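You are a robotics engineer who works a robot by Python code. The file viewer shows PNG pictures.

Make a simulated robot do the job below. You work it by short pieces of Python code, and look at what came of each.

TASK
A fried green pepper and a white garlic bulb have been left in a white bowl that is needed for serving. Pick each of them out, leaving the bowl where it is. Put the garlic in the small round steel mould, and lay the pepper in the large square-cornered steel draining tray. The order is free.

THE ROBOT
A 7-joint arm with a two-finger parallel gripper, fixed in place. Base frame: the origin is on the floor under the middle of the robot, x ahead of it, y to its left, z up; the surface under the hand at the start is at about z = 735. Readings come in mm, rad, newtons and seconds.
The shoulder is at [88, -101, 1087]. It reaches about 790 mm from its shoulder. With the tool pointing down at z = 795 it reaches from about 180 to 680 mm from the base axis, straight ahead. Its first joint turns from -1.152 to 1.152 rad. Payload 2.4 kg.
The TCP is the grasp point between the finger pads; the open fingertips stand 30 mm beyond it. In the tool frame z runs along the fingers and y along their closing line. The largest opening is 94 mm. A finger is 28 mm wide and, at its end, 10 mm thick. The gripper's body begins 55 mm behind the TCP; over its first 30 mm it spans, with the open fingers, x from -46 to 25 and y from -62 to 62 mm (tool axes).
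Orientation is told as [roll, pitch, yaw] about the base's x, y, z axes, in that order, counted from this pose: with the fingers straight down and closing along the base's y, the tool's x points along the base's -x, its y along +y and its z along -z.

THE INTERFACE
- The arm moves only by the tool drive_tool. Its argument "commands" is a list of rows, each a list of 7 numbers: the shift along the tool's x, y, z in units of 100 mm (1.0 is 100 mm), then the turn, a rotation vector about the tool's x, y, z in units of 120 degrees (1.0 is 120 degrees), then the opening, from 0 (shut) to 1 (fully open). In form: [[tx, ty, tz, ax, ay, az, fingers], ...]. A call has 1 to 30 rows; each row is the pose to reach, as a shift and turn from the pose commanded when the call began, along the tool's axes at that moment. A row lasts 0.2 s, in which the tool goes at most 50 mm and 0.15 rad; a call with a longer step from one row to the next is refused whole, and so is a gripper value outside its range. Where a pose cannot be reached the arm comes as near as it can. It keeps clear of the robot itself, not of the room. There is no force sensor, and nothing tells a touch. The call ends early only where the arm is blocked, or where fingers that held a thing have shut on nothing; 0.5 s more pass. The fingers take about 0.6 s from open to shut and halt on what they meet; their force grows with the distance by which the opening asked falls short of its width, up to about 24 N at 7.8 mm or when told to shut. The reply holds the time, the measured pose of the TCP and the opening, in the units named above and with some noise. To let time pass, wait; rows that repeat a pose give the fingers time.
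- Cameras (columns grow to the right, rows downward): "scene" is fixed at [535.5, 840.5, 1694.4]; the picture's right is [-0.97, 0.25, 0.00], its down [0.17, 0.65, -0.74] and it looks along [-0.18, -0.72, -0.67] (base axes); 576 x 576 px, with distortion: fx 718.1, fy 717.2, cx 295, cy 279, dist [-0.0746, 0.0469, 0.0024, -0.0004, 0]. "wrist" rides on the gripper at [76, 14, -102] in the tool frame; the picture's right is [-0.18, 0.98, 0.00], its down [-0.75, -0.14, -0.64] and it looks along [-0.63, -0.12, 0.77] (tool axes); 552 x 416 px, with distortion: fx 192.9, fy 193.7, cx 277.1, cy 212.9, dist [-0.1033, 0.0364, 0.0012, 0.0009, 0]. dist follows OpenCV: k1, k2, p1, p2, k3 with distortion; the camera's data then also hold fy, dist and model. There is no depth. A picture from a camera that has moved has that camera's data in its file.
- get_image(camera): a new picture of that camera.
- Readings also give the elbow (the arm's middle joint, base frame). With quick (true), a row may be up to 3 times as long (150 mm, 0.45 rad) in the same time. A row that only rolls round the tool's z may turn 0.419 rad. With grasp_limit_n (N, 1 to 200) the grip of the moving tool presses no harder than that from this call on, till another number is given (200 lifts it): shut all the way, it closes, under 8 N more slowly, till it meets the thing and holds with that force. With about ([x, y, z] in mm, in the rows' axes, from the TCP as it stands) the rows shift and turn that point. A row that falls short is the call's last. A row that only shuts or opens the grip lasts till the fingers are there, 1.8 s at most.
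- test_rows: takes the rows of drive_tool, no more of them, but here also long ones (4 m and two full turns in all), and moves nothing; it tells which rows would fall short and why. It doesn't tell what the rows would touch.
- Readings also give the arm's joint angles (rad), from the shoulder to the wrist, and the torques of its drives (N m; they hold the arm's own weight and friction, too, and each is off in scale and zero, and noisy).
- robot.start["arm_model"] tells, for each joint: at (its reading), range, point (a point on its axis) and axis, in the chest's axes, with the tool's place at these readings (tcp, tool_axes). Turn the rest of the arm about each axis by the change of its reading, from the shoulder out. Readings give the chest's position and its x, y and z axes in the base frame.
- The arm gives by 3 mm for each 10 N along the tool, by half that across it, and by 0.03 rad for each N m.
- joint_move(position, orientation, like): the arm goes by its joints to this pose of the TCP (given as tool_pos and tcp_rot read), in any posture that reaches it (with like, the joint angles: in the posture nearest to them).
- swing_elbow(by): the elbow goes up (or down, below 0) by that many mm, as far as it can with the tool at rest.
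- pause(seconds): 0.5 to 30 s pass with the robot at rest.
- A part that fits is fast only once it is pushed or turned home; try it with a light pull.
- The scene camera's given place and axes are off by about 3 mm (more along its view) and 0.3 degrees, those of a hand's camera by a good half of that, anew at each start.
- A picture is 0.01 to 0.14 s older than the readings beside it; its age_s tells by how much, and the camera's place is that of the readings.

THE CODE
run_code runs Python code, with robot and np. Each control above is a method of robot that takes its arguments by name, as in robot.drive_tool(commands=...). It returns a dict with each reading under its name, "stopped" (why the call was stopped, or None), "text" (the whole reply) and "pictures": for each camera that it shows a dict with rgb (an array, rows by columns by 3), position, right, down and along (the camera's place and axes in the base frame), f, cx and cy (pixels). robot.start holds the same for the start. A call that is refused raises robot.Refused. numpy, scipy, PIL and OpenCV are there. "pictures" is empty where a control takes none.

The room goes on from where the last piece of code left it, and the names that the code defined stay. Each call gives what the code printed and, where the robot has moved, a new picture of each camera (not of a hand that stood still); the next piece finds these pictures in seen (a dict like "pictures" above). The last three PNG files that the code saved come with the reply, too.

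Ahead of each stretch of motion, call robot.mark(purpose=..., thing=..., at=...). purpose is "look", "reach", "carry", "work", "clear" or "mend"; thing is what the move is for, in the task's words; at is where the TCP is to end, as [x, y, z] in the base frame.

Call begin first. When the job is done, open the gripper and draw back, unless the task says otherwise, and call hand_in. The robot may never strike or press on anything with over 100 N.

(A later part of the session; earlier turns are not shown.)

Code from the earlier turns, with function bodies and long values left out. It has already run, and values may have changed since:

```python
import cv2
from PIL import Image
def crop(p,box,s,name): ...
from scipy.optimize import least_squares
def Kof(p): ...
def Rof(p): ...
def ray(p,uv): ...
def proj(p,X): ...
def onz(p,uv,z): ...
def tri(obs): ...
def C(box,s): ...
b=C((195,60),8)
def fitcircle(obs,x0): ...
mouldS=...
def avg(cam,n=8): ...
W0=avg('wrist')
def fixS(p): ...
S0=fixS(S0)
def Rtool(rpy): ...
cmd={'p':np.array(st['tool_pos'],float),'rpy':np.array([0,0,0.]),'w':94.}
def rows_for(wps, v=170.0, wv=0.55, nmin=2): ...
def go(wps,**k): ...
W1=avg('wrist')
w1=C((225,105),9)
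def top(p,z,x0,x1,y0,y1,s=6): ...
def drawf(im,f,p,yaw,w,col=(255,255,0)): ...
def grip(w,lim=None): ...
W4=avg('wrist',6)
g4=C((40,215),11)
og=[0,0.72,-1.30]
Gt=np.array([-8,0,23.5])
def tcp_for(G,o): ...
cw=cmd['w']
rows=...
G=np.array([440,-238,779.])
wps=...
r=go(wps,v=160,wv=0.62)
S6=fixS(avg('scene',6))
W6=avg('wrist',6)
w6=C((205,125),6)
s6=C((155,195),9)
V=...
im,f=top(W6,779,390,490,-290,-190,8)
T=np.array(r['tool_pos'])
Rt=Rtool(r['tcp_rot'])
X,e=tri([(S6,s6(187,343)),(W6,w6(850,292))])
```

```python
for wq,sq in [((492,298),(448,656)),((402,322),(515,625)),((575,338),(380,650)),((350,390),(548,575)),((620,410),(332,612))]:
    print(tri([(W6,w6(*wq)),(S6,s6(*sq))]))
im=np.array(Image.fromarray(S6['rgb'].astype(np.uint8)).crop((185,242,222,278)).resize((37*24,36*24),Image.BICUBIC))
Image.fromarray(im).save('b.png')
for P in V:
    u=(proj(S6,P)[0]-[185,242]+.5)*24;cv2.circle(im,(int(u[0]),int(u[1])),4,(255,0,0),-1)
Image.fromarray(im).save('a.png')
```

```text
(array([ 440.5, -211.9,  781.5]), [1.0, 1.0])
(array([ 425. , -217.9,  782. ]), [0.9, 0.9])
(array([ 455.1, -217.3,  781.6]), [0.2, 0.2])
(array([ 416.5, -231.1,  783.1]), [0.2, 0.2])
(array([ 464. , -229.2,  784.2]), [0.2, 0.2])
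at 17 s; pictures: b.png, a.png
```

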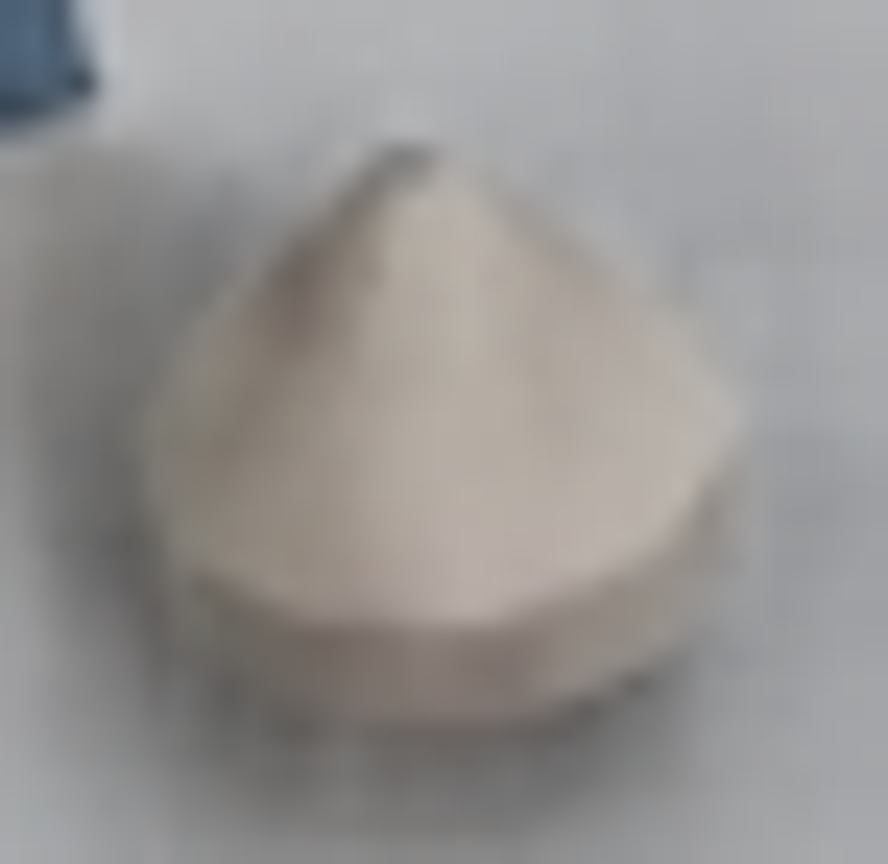

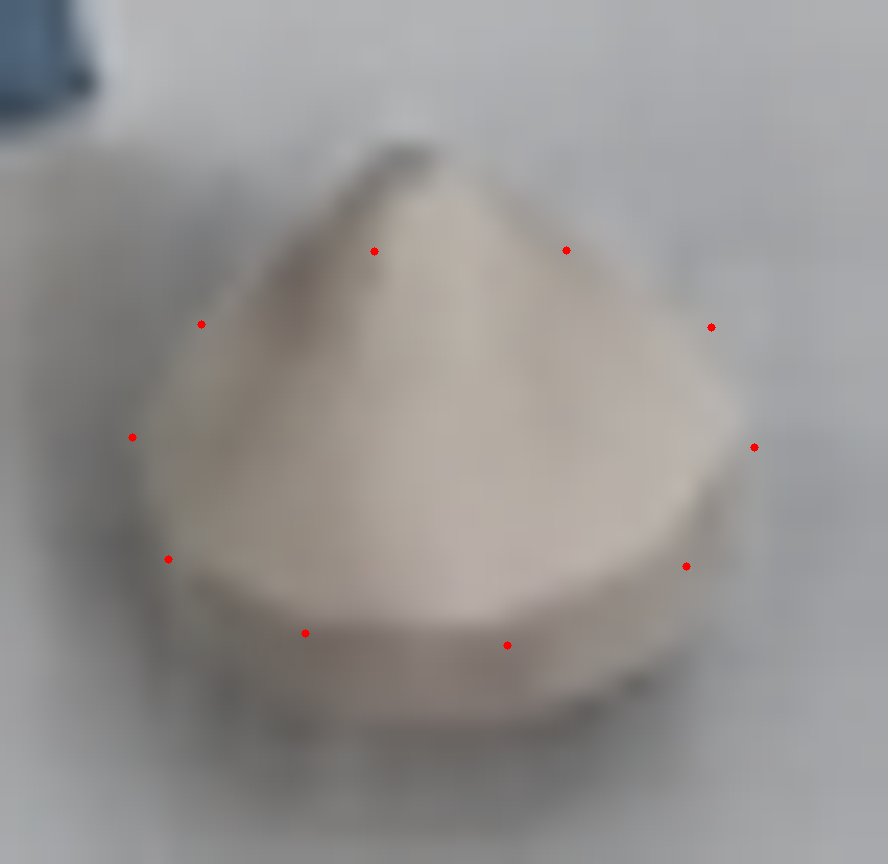

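```python
og=[0,0.72,-1.52];G=np.array([440.5,-237.0,780.5])
robot.mark(purpose='reach',thing='white garlic bulb',at=tcp_for(G,og).round().tolist())
r=go([(tcp_for(G+[0,0,22],og),og,59),(tcp_for(G,og),og,59)],v=55)
S7=fixS(avg('scene',4));W7=avg('wrist',4)
crop(W7,(205,125,365,275),6,'a.png');crop(S7,(155,195,265,305),9,'c.png');print(W7['position'],cmd)
```

```text
7 rows None [440.8, -247.3, 802.1] [-0.001, 0.723, -1.518] 60.0 [0.738, -0.047, 1.323, 1.265, 0.56, 1.157, 0.436] [0.58, 0.6, -10.2, -2.56, 0.23, 0.69, -0.05]
[ 456.3 -257.8  929.4] {'p': array([ 440.98139766, -246.46886471,  803.44251201]), 'rpy': array([ 0.  ,  0.72, -1.52]), 'w': np.float64(59.0)}
at 18 s; pictures: scene, wrist, a.png, c.png
```

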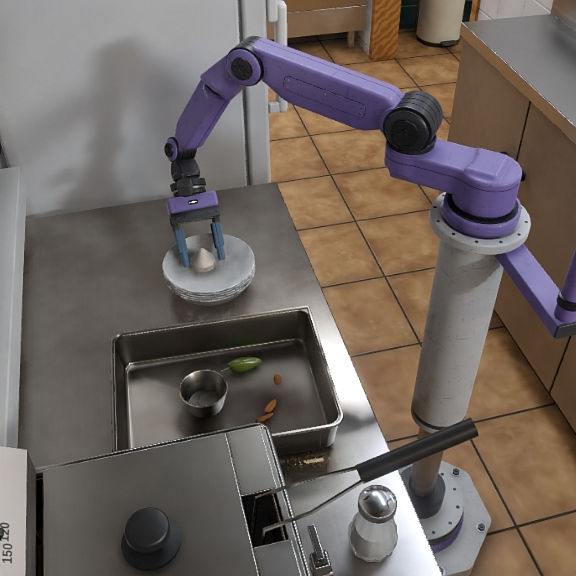

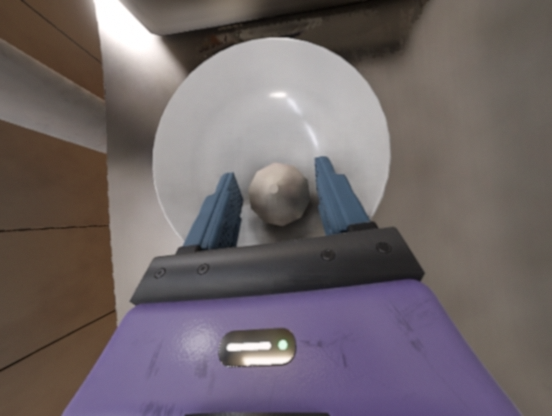

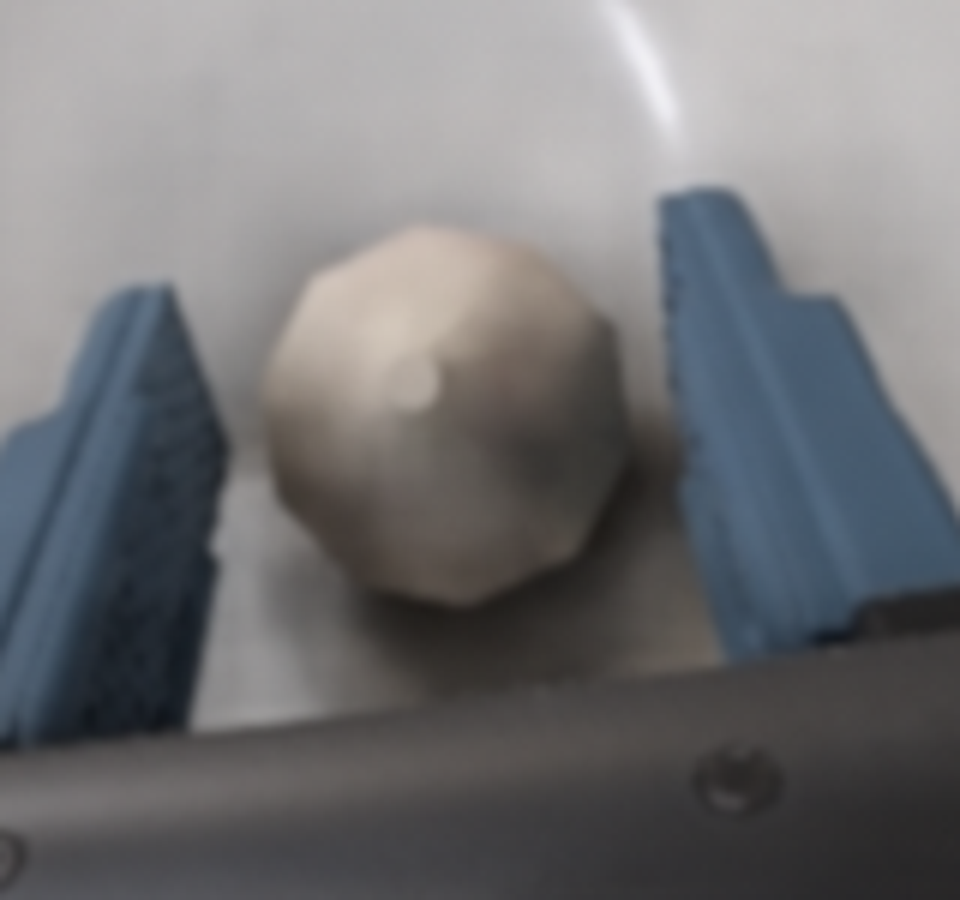

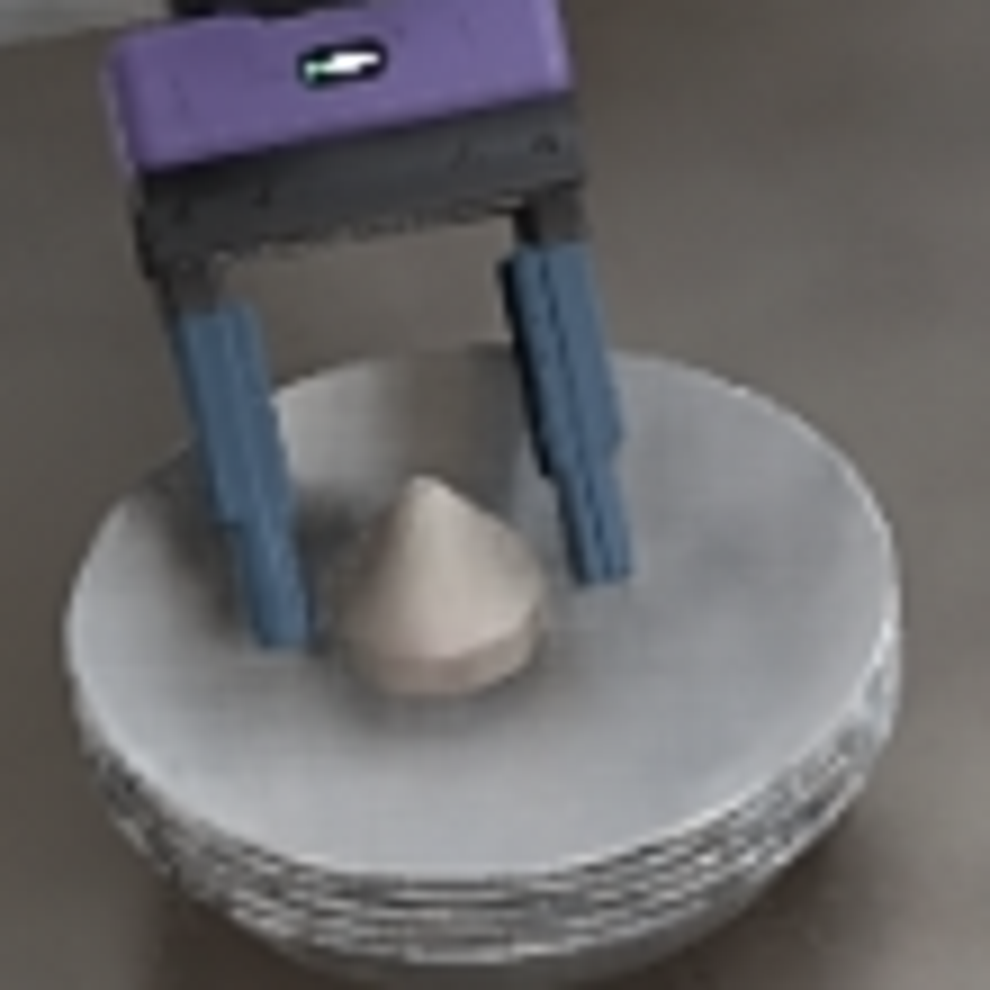

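```python
r=grip(0,10)
S8=fixS(avg('scene',4));W8=avg('wrist',4)
crop(W8,(205,125,365,275),6,'a.png');crop(S8,(155,195,265,305),9,'c.png')
```

```text
None [440.9, -247.4, 801.9] [0.001, 0.723, -1.516] 49.1 [0.43, 0.42, -10.27, -2.25, 0.31, 0.67, -0.03]
at 20 s; pictures: scene, wrist, a.png, c.png
```

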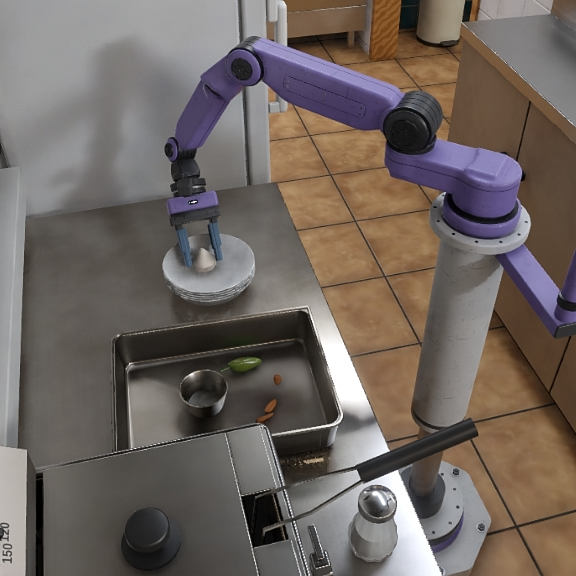

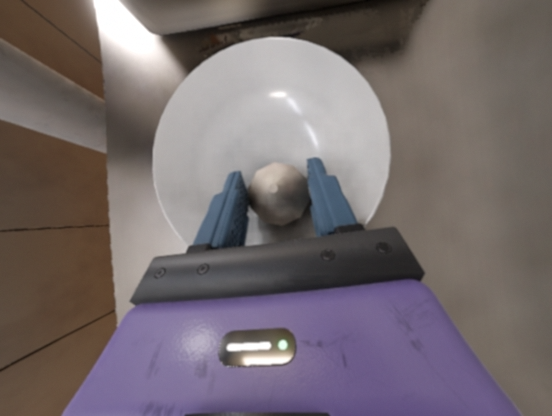

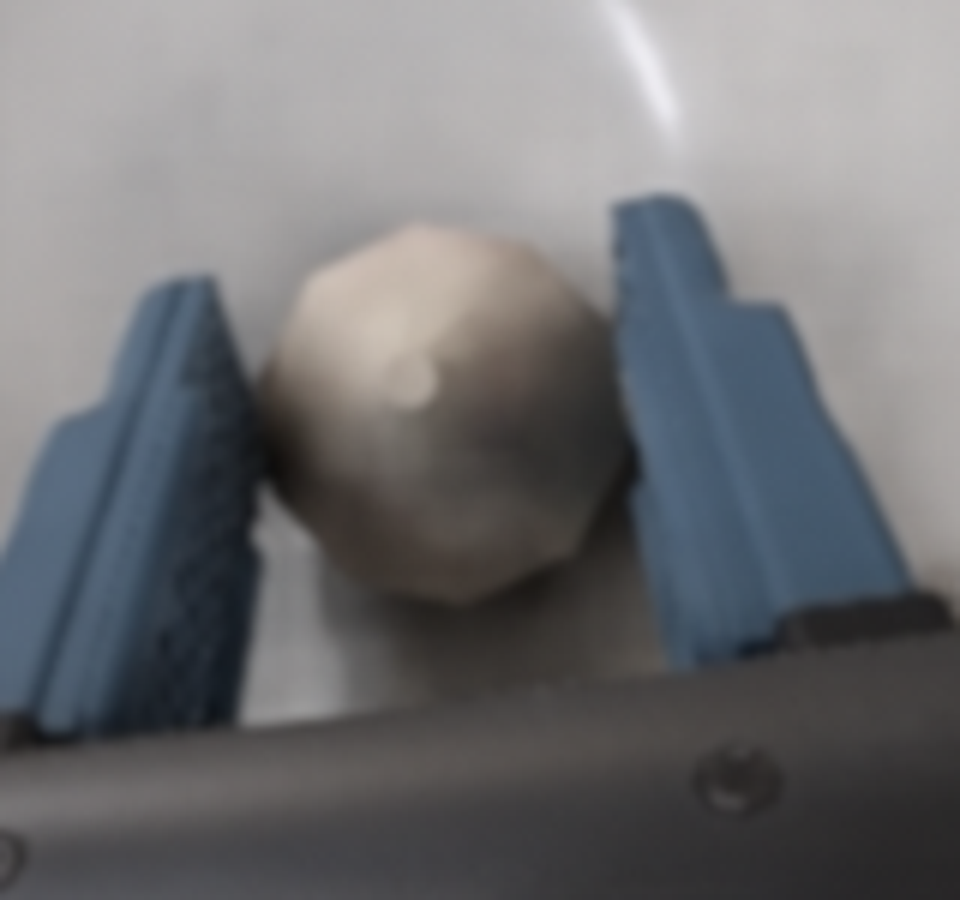

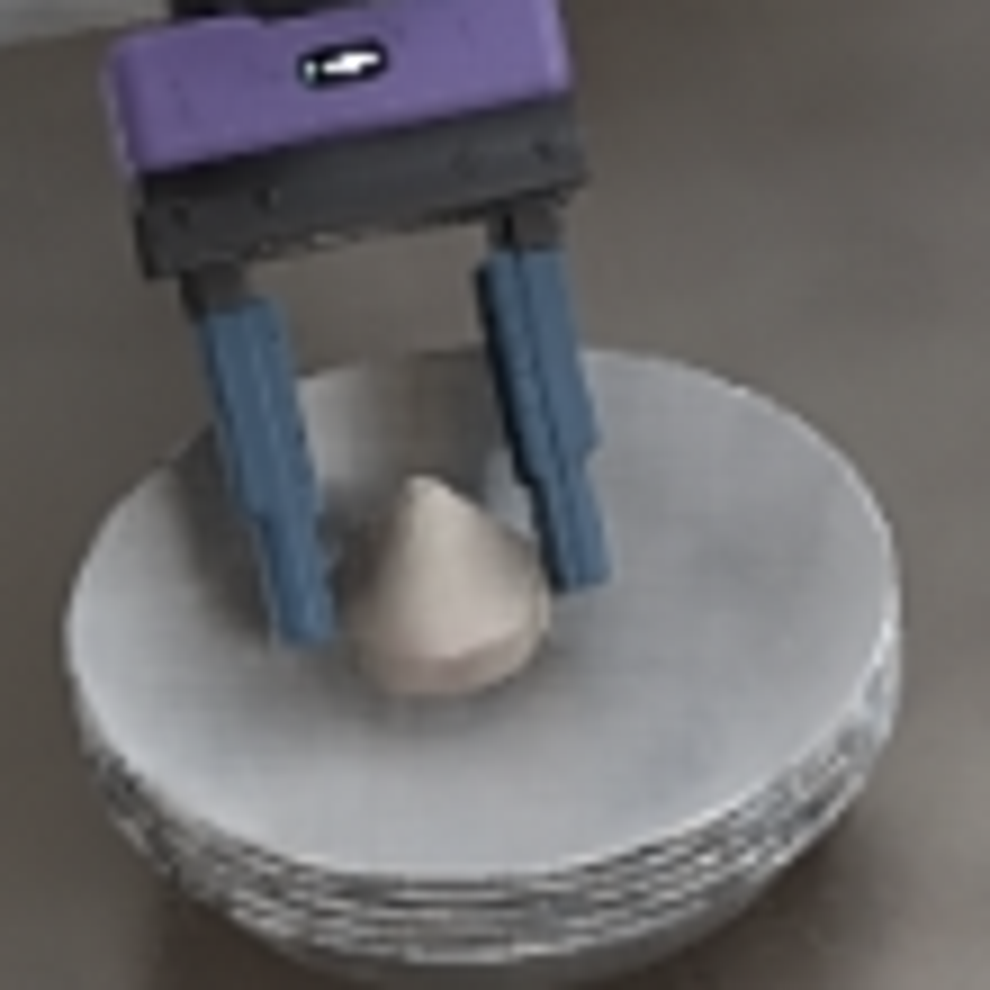

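```python
M=np.array([491,78,777.])
robot.mark(purpose='carry',thing='white garlic bulb',at=tcp_for(M+[0,0,3],og).round().tolist())
r=go([(tcp_for(p,og),og,0) for p in ([441,-234,815],[447,-195,855],[479,5,862],[490,70,842],[491,78,812])],v=130)
S9=fixS(avg('scene',6));W9=avg('wrist',6)
crop(W9,(205,125,365,275),6,'a.png');crop(S9,(150,315,260,425),9,'c.png');print(W9['position'],cmd)
```

```text
18 rows None [491.0, 69.1, 834.9] [-0.002, 0.724, -1.52] 49.1 [0.372, -0.335, 1.089, 1.758, 1.175, 0.796, 0.419] [0.25, 0.65, -9.73, -1.64, 0.2, 0.62, -0.04]
[507.9  59.5 960.1] {'p': array([491.48139766,  68.53113529, 834.94251201]), 'rpy': array([ 0.  ,  0.72, -1.52]), 'w': np.float64(0.0)}
at 24 s; pictures: scene, wrist, a.png, c.png
```

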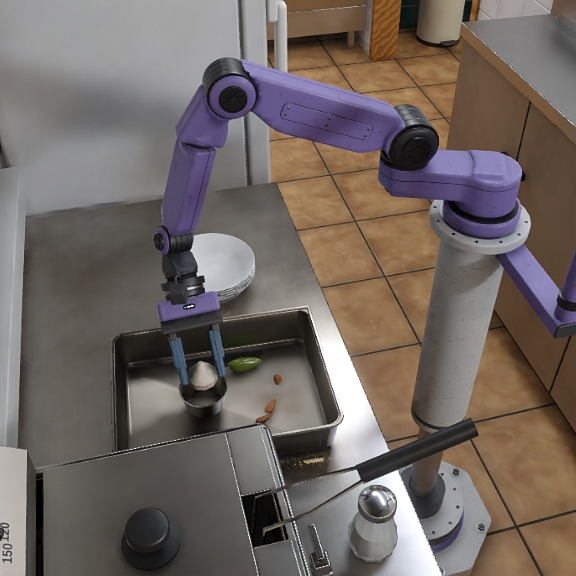

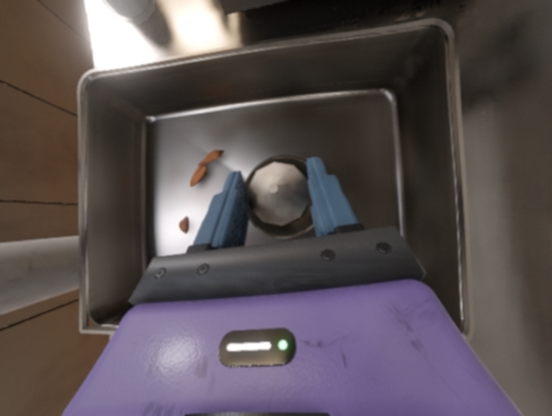

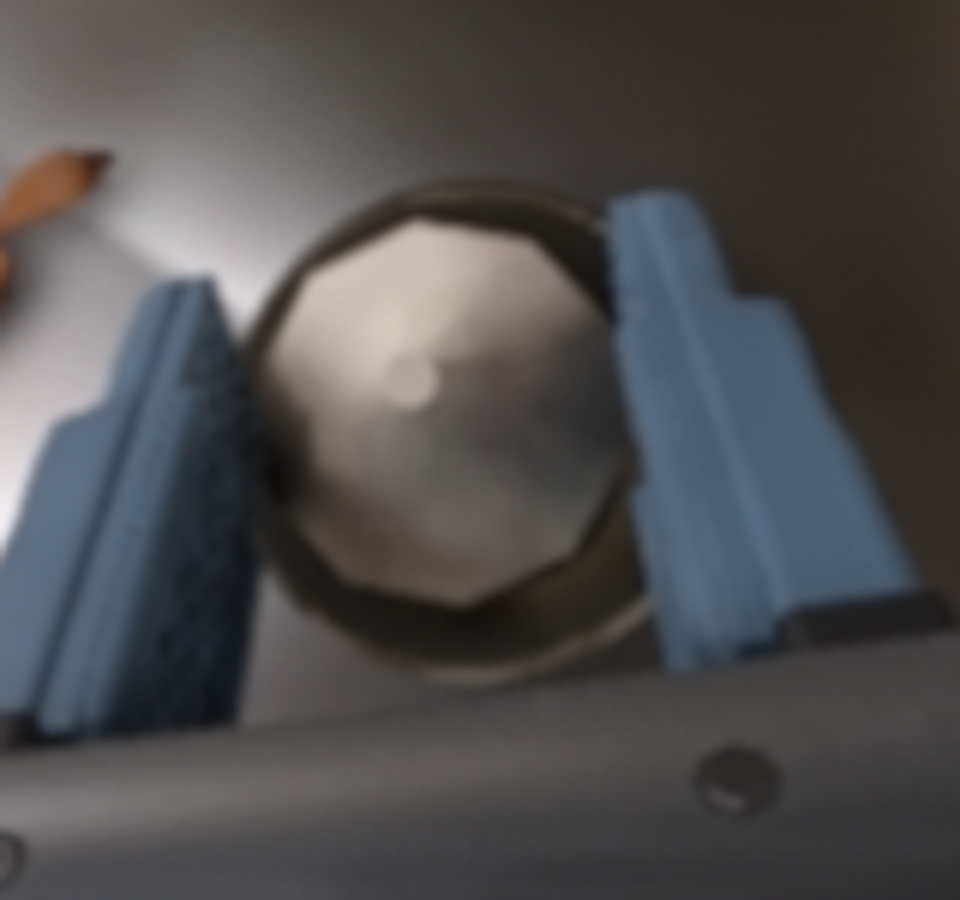

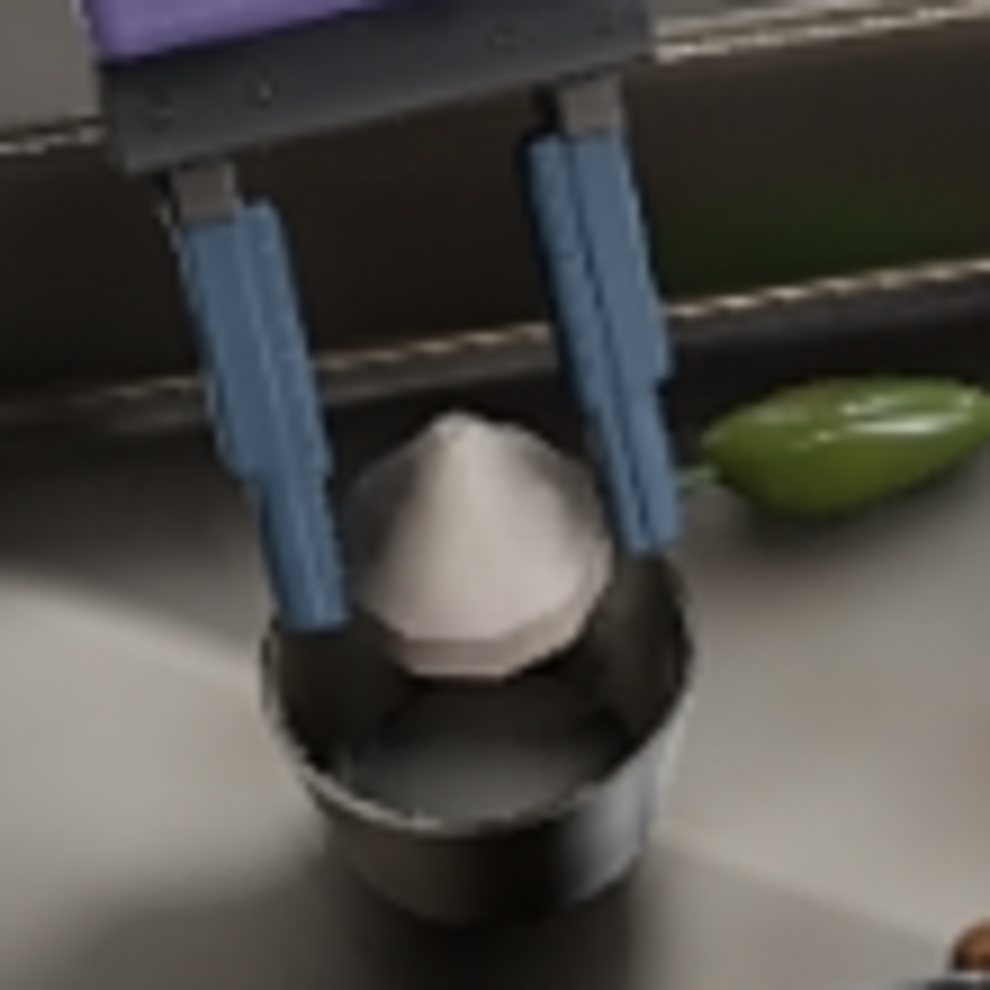

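```python
s9=C((150,315),9)
mW9=[w6(*q) for q in [(255,338),(300,268),(370,210),(470,185),(560,202),(600,225),(275,570),(320,622),(400,668),(470,678),(550,660),(630,615)]]
print(fitcircle([(S0,mouldS),(W9,mW9)],[490,78,777,38]))
Pm=np.array([onz(W9,q,777) for q in mW9]);s=least_squares(lambda q:np.hypot(Pm[:,0]-q[0],Pm[:,1]-q[1])-q[2],[490,78,38]);print(s.x)
T=np.array(r['tool_pos']);Rt=Rtool(r['tcp_rot'])
print('cam from reading',T+Rt@[76,14,-102],W9['position'])
A,_=tri([(S9,s9(315,628)),(W9,w6(650,197))]);B,_=tri([(S9,s9(652,545)),(W9,w6(177,283))]);print(A,B,(A+B)/2,T+Rt@[14,0,30])
zt=(T+Rt@[14,0,30])[2]
print([onz(W9,w6(*q),zt).round(1) for q in [(140,295),(213,278),(610,203),(692,200)]])
V9=np.array([onz(W9,w6(*q),813) for q in [(420,220),(532,240),(612,322),(628,450),(575,555),(460,604),(345,580),(275,490),(258,380),(308,273)]]);print(V9.mean(0))
print('garlic tip',tri([(S9,s9(455,425)),(W9,w6(411,380))]))
im,f=top(W9,777,440,540,28,128,8);cv2.circle(im,f(s.x),int(s.x[2]*8),(0,255,0),1);Image.fromarray(im).save('a.png')
```

```text
(array([491.5,  79.9, 779.4,  38.3]), array([-0.4, -0.5, -0.6,  0.4,  0.4,  0.2,  0.2,  0.1,  0.2, -0.6, -0.4,
       -1. , -0.7,  0.4,  0.8,  0.6,  0.2, -0.7, -0.2,  0.5,  0.6,  0. ,
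        0.4]))
[492.06774804  80.08243519  38.9486712 ]
cam from reading [505.72428818  59.22645615 961.63479581] [507.9  59.5 960.1]
[520.  101.  820.8] [460.2  97.3 821. ] [490.1   99.15 820.9 ] [489.39857274  99.4176229  821.69859202]
[array([455.9,  96.2, 821.7]), array([465.6,  97.2, 821.7]), array([515.3, 100.6, 821.7]), array([525. ,  99.8, 821.7])]
[491.62411981  78.85499533 813.        ]
garlic tip (array([491. ,  78.6, 840.7]), [1.0, 1.0])
at 24 s; pictures: a.png
```

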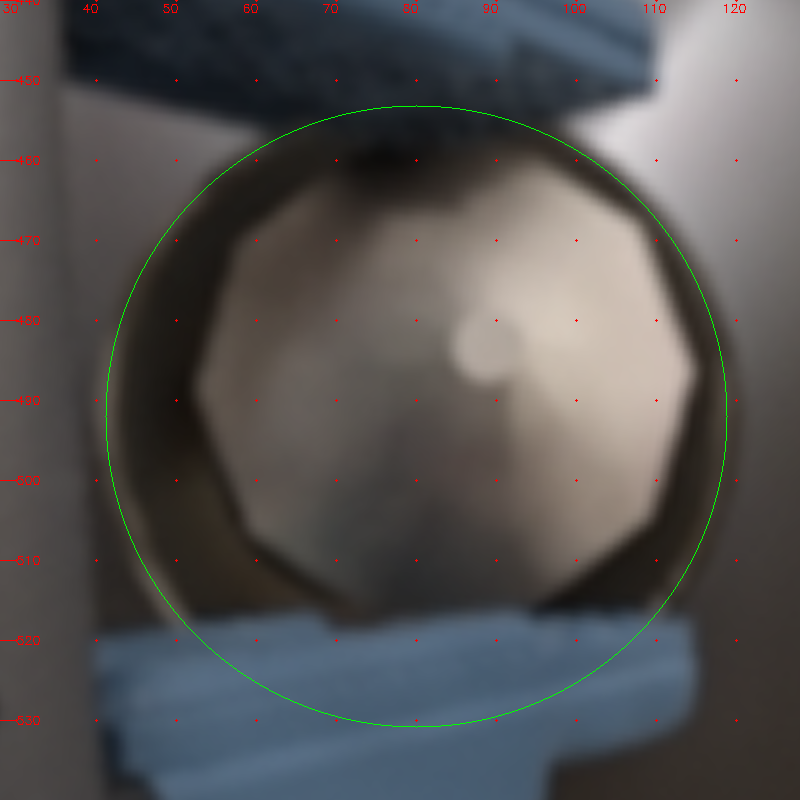

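```python
Gm=np.array([491.2,79,781.5])
robot.mark(purpose='carry',thing='white garlic bulb',at=tcp_for(Gm,og).round().tolist())
r=go([(tcp_for(Gm,og),og,0)],v=40)
S10=fixS(avg('scene',4));W10=avg('wrist',4)
crop(W10,(205,125,365,275),6,'a.png');crop(S10,(150,315,260,425),9,'c.png');print(W10['position'],cmd)
```

```text
6 rows None [492.4, 69.3, 804.5] [0.0, 0.724, -1.518] 49.1 [0.365, -0.326, 1.182, 1.7, 1.206, 0.784, 0.37] [0.36, 0.48, -9.68, -1.33, 0.27, 0.58, -0.07]
[508.2  59.2 931.4] {'p': array([491.68139766,  69.53113529, 804.44251201]), 'rpy': array([ 0.  ,  0.72, -1.52]), 'w': np.float64(0.0)}
at 25 s; pictures: scene, wrist, a.png, c.png
```

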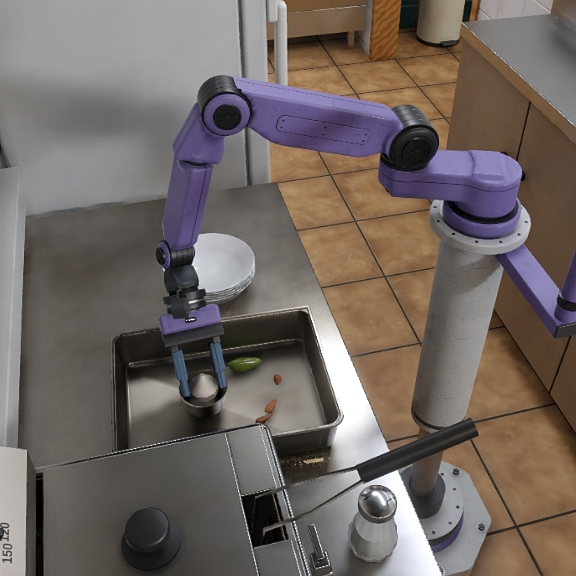

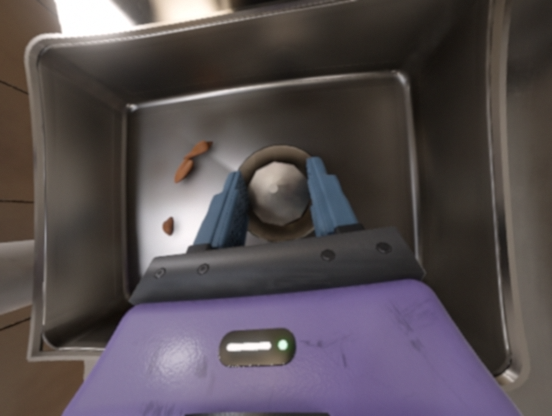

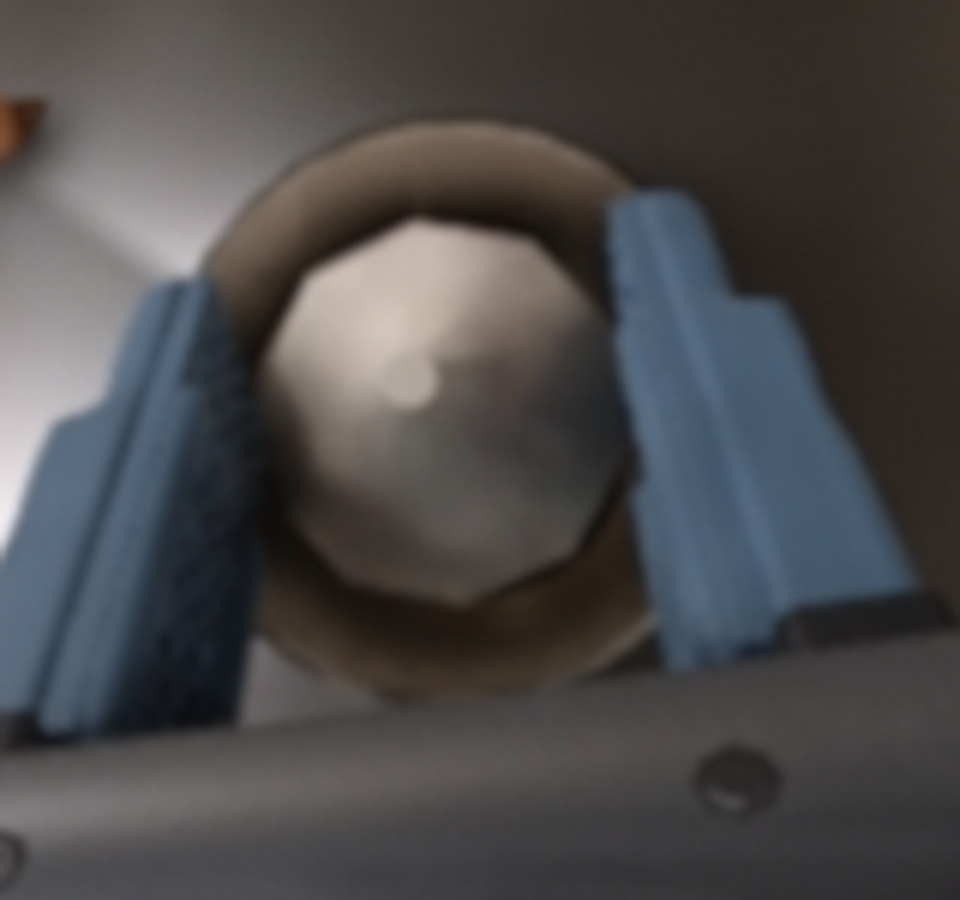

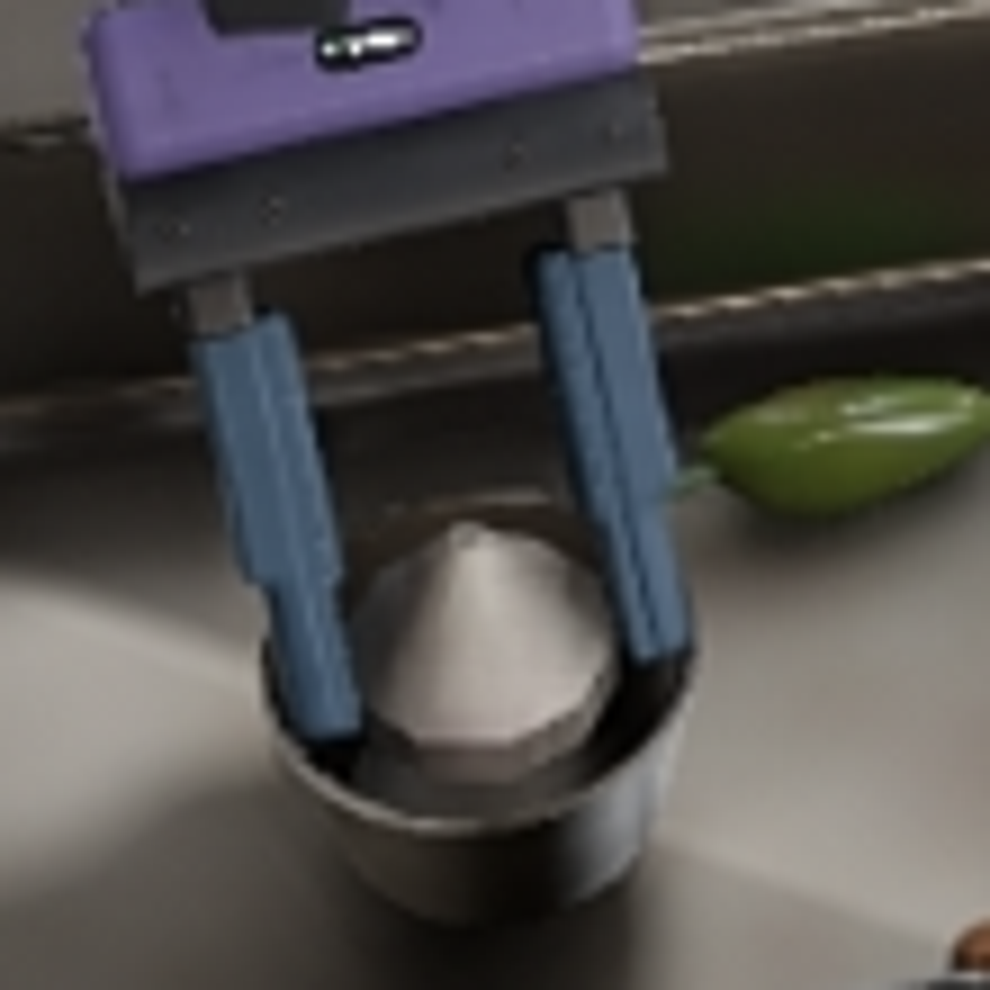

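```python
robot.mark(purpose='clear',thing='white garlic bulb',at=[480,30,930])
r=grip(52.5)
S11=fixS(avg('scene',4));W11=avg('wrist',4)
crop(W11,(205,125,365,275),6,'a.png');crop(S11,(150,315,260,425),9,'c.png')
```

```text
None [491.1, 68.6, 805.0] [0.0, 0.723, -1.516] 50.0 [0.15, 0.33, -9.34, -1.74, 0.15, 0.78, 0.0]
at 26 s; pictures: scene, wrist, a.png, c.png
```

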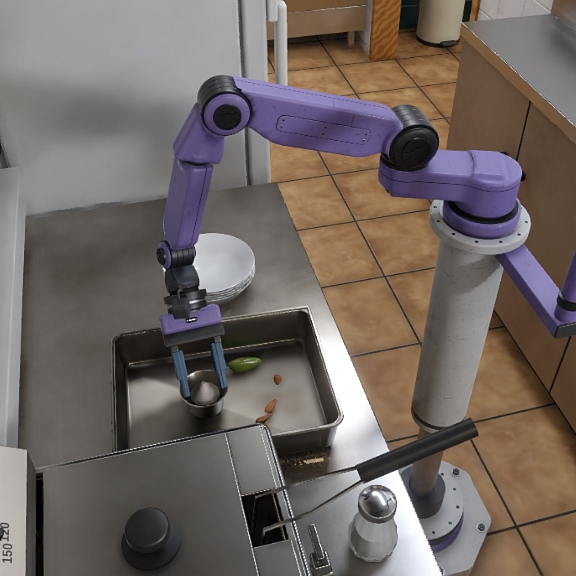

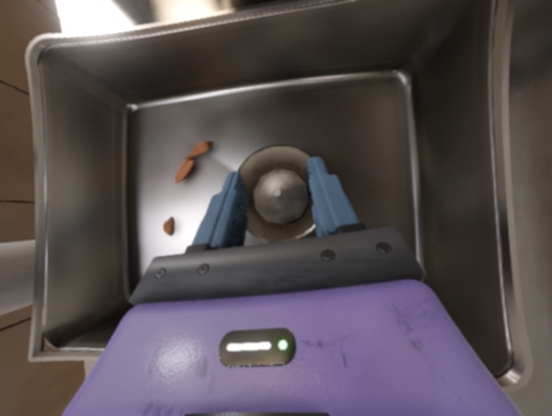

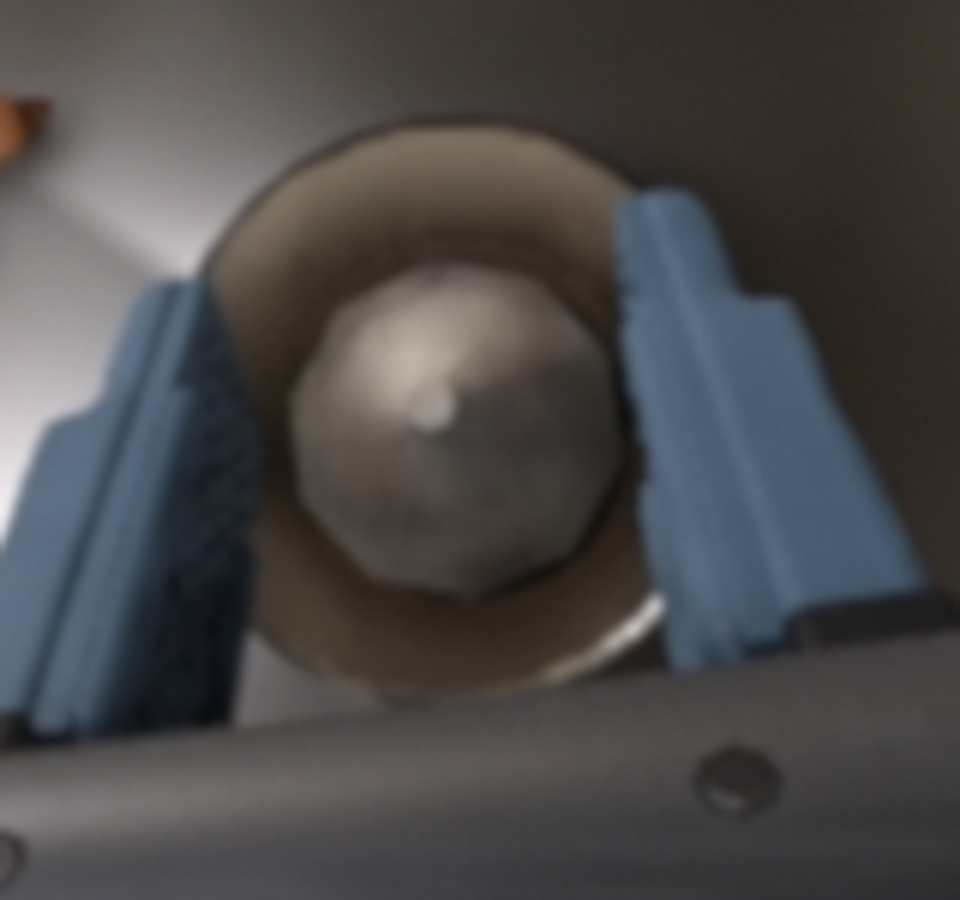

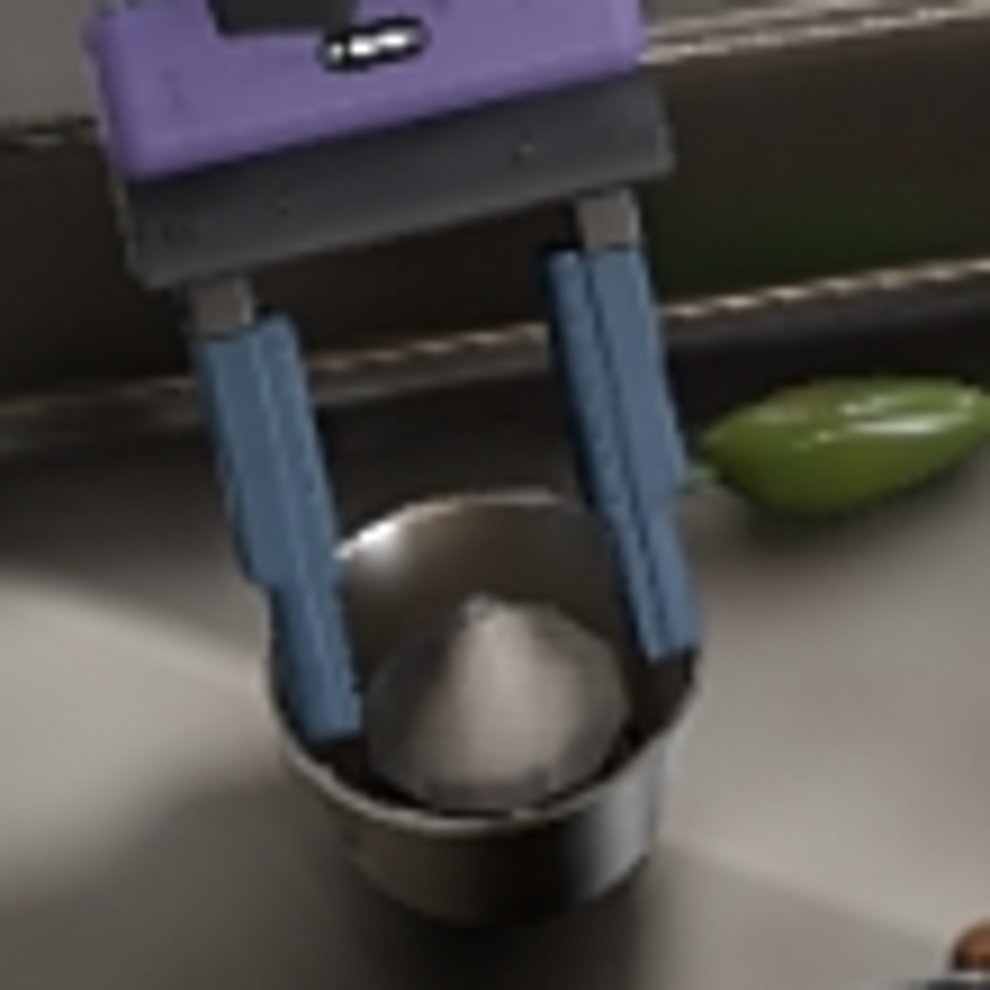

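```python
robot.mark(purpose='clear',thing='white garlic bulb',at=[488,40,935])
r=grip(43)
p=cmd['p'].copy()
r=go([(p+[0,0,25],og,43),(p+[0,-4,55],og,43),([488,40,935],og,94)],v=110,grasp_limit_n=200)
S12=fixS(avg('scene',4));W12=avg('wrist',4)
crop(S12,(140,220,320,440),4,'c.png');crop(S0,(140,220,320,440),4,'b.png')
```

```text
None [491.1, 68.7, 805.1] [0.0, 0.723, -1.516] 43.0 [0.31, 0.47, -9.46, -1.69, 0.19, 0.68, -0.03]
9 rows None [486.8, 38.3, 933.9] [0.0, 0.719, -1.521] 94.0 [0.401, -0.298, 0.777, 1.88, 0.976, 0.904, 0.628] [0.64, 0.56, -8.74, -2.49, 0.35, 0.68, -0.07]
at 29 s; pictures: scene, wrist, c.png, b.png
```

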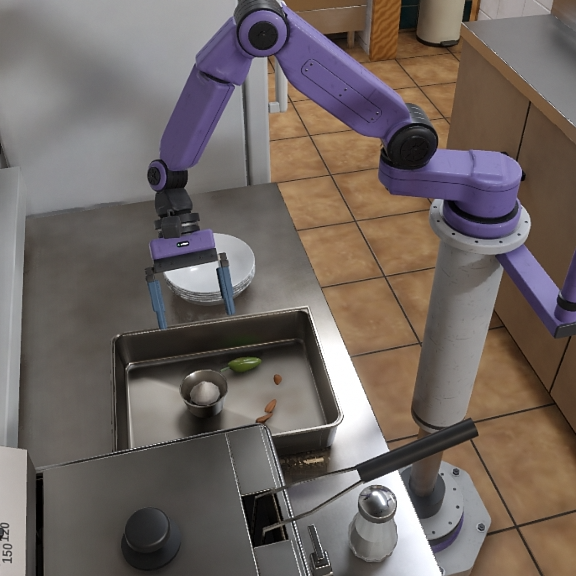

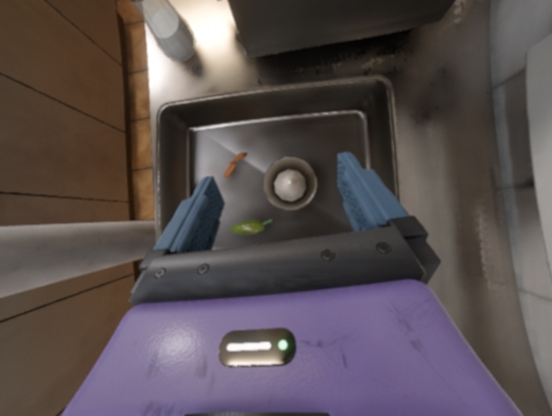

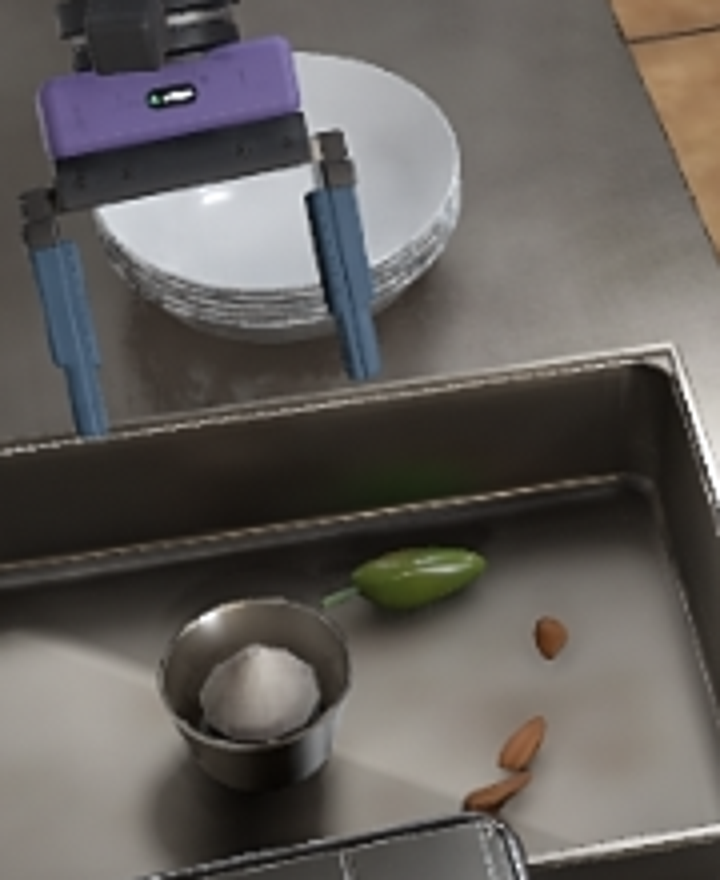

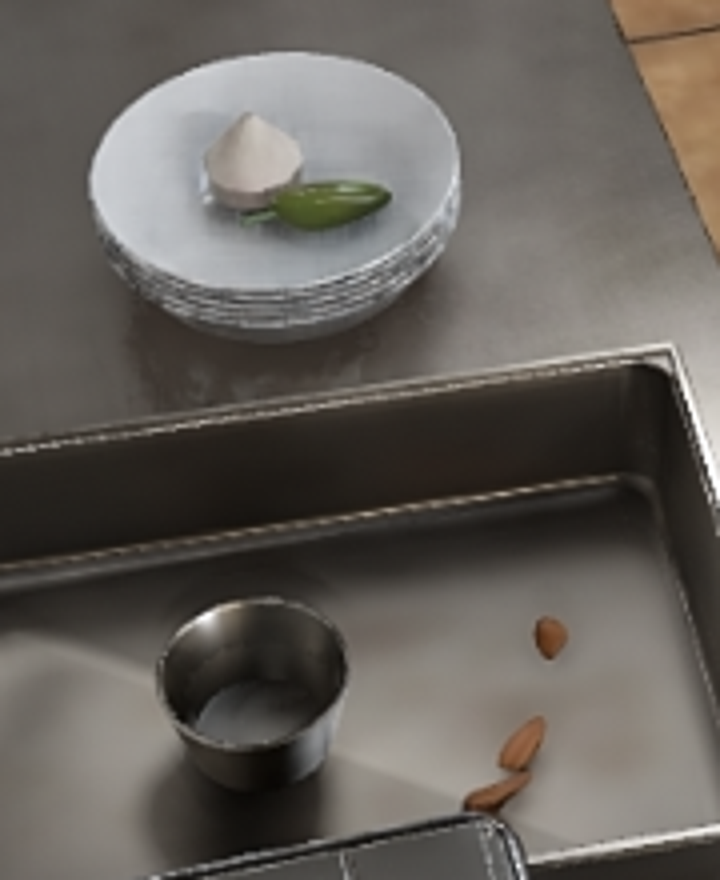

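Request:
hand_in()

```text
Handed in.
```

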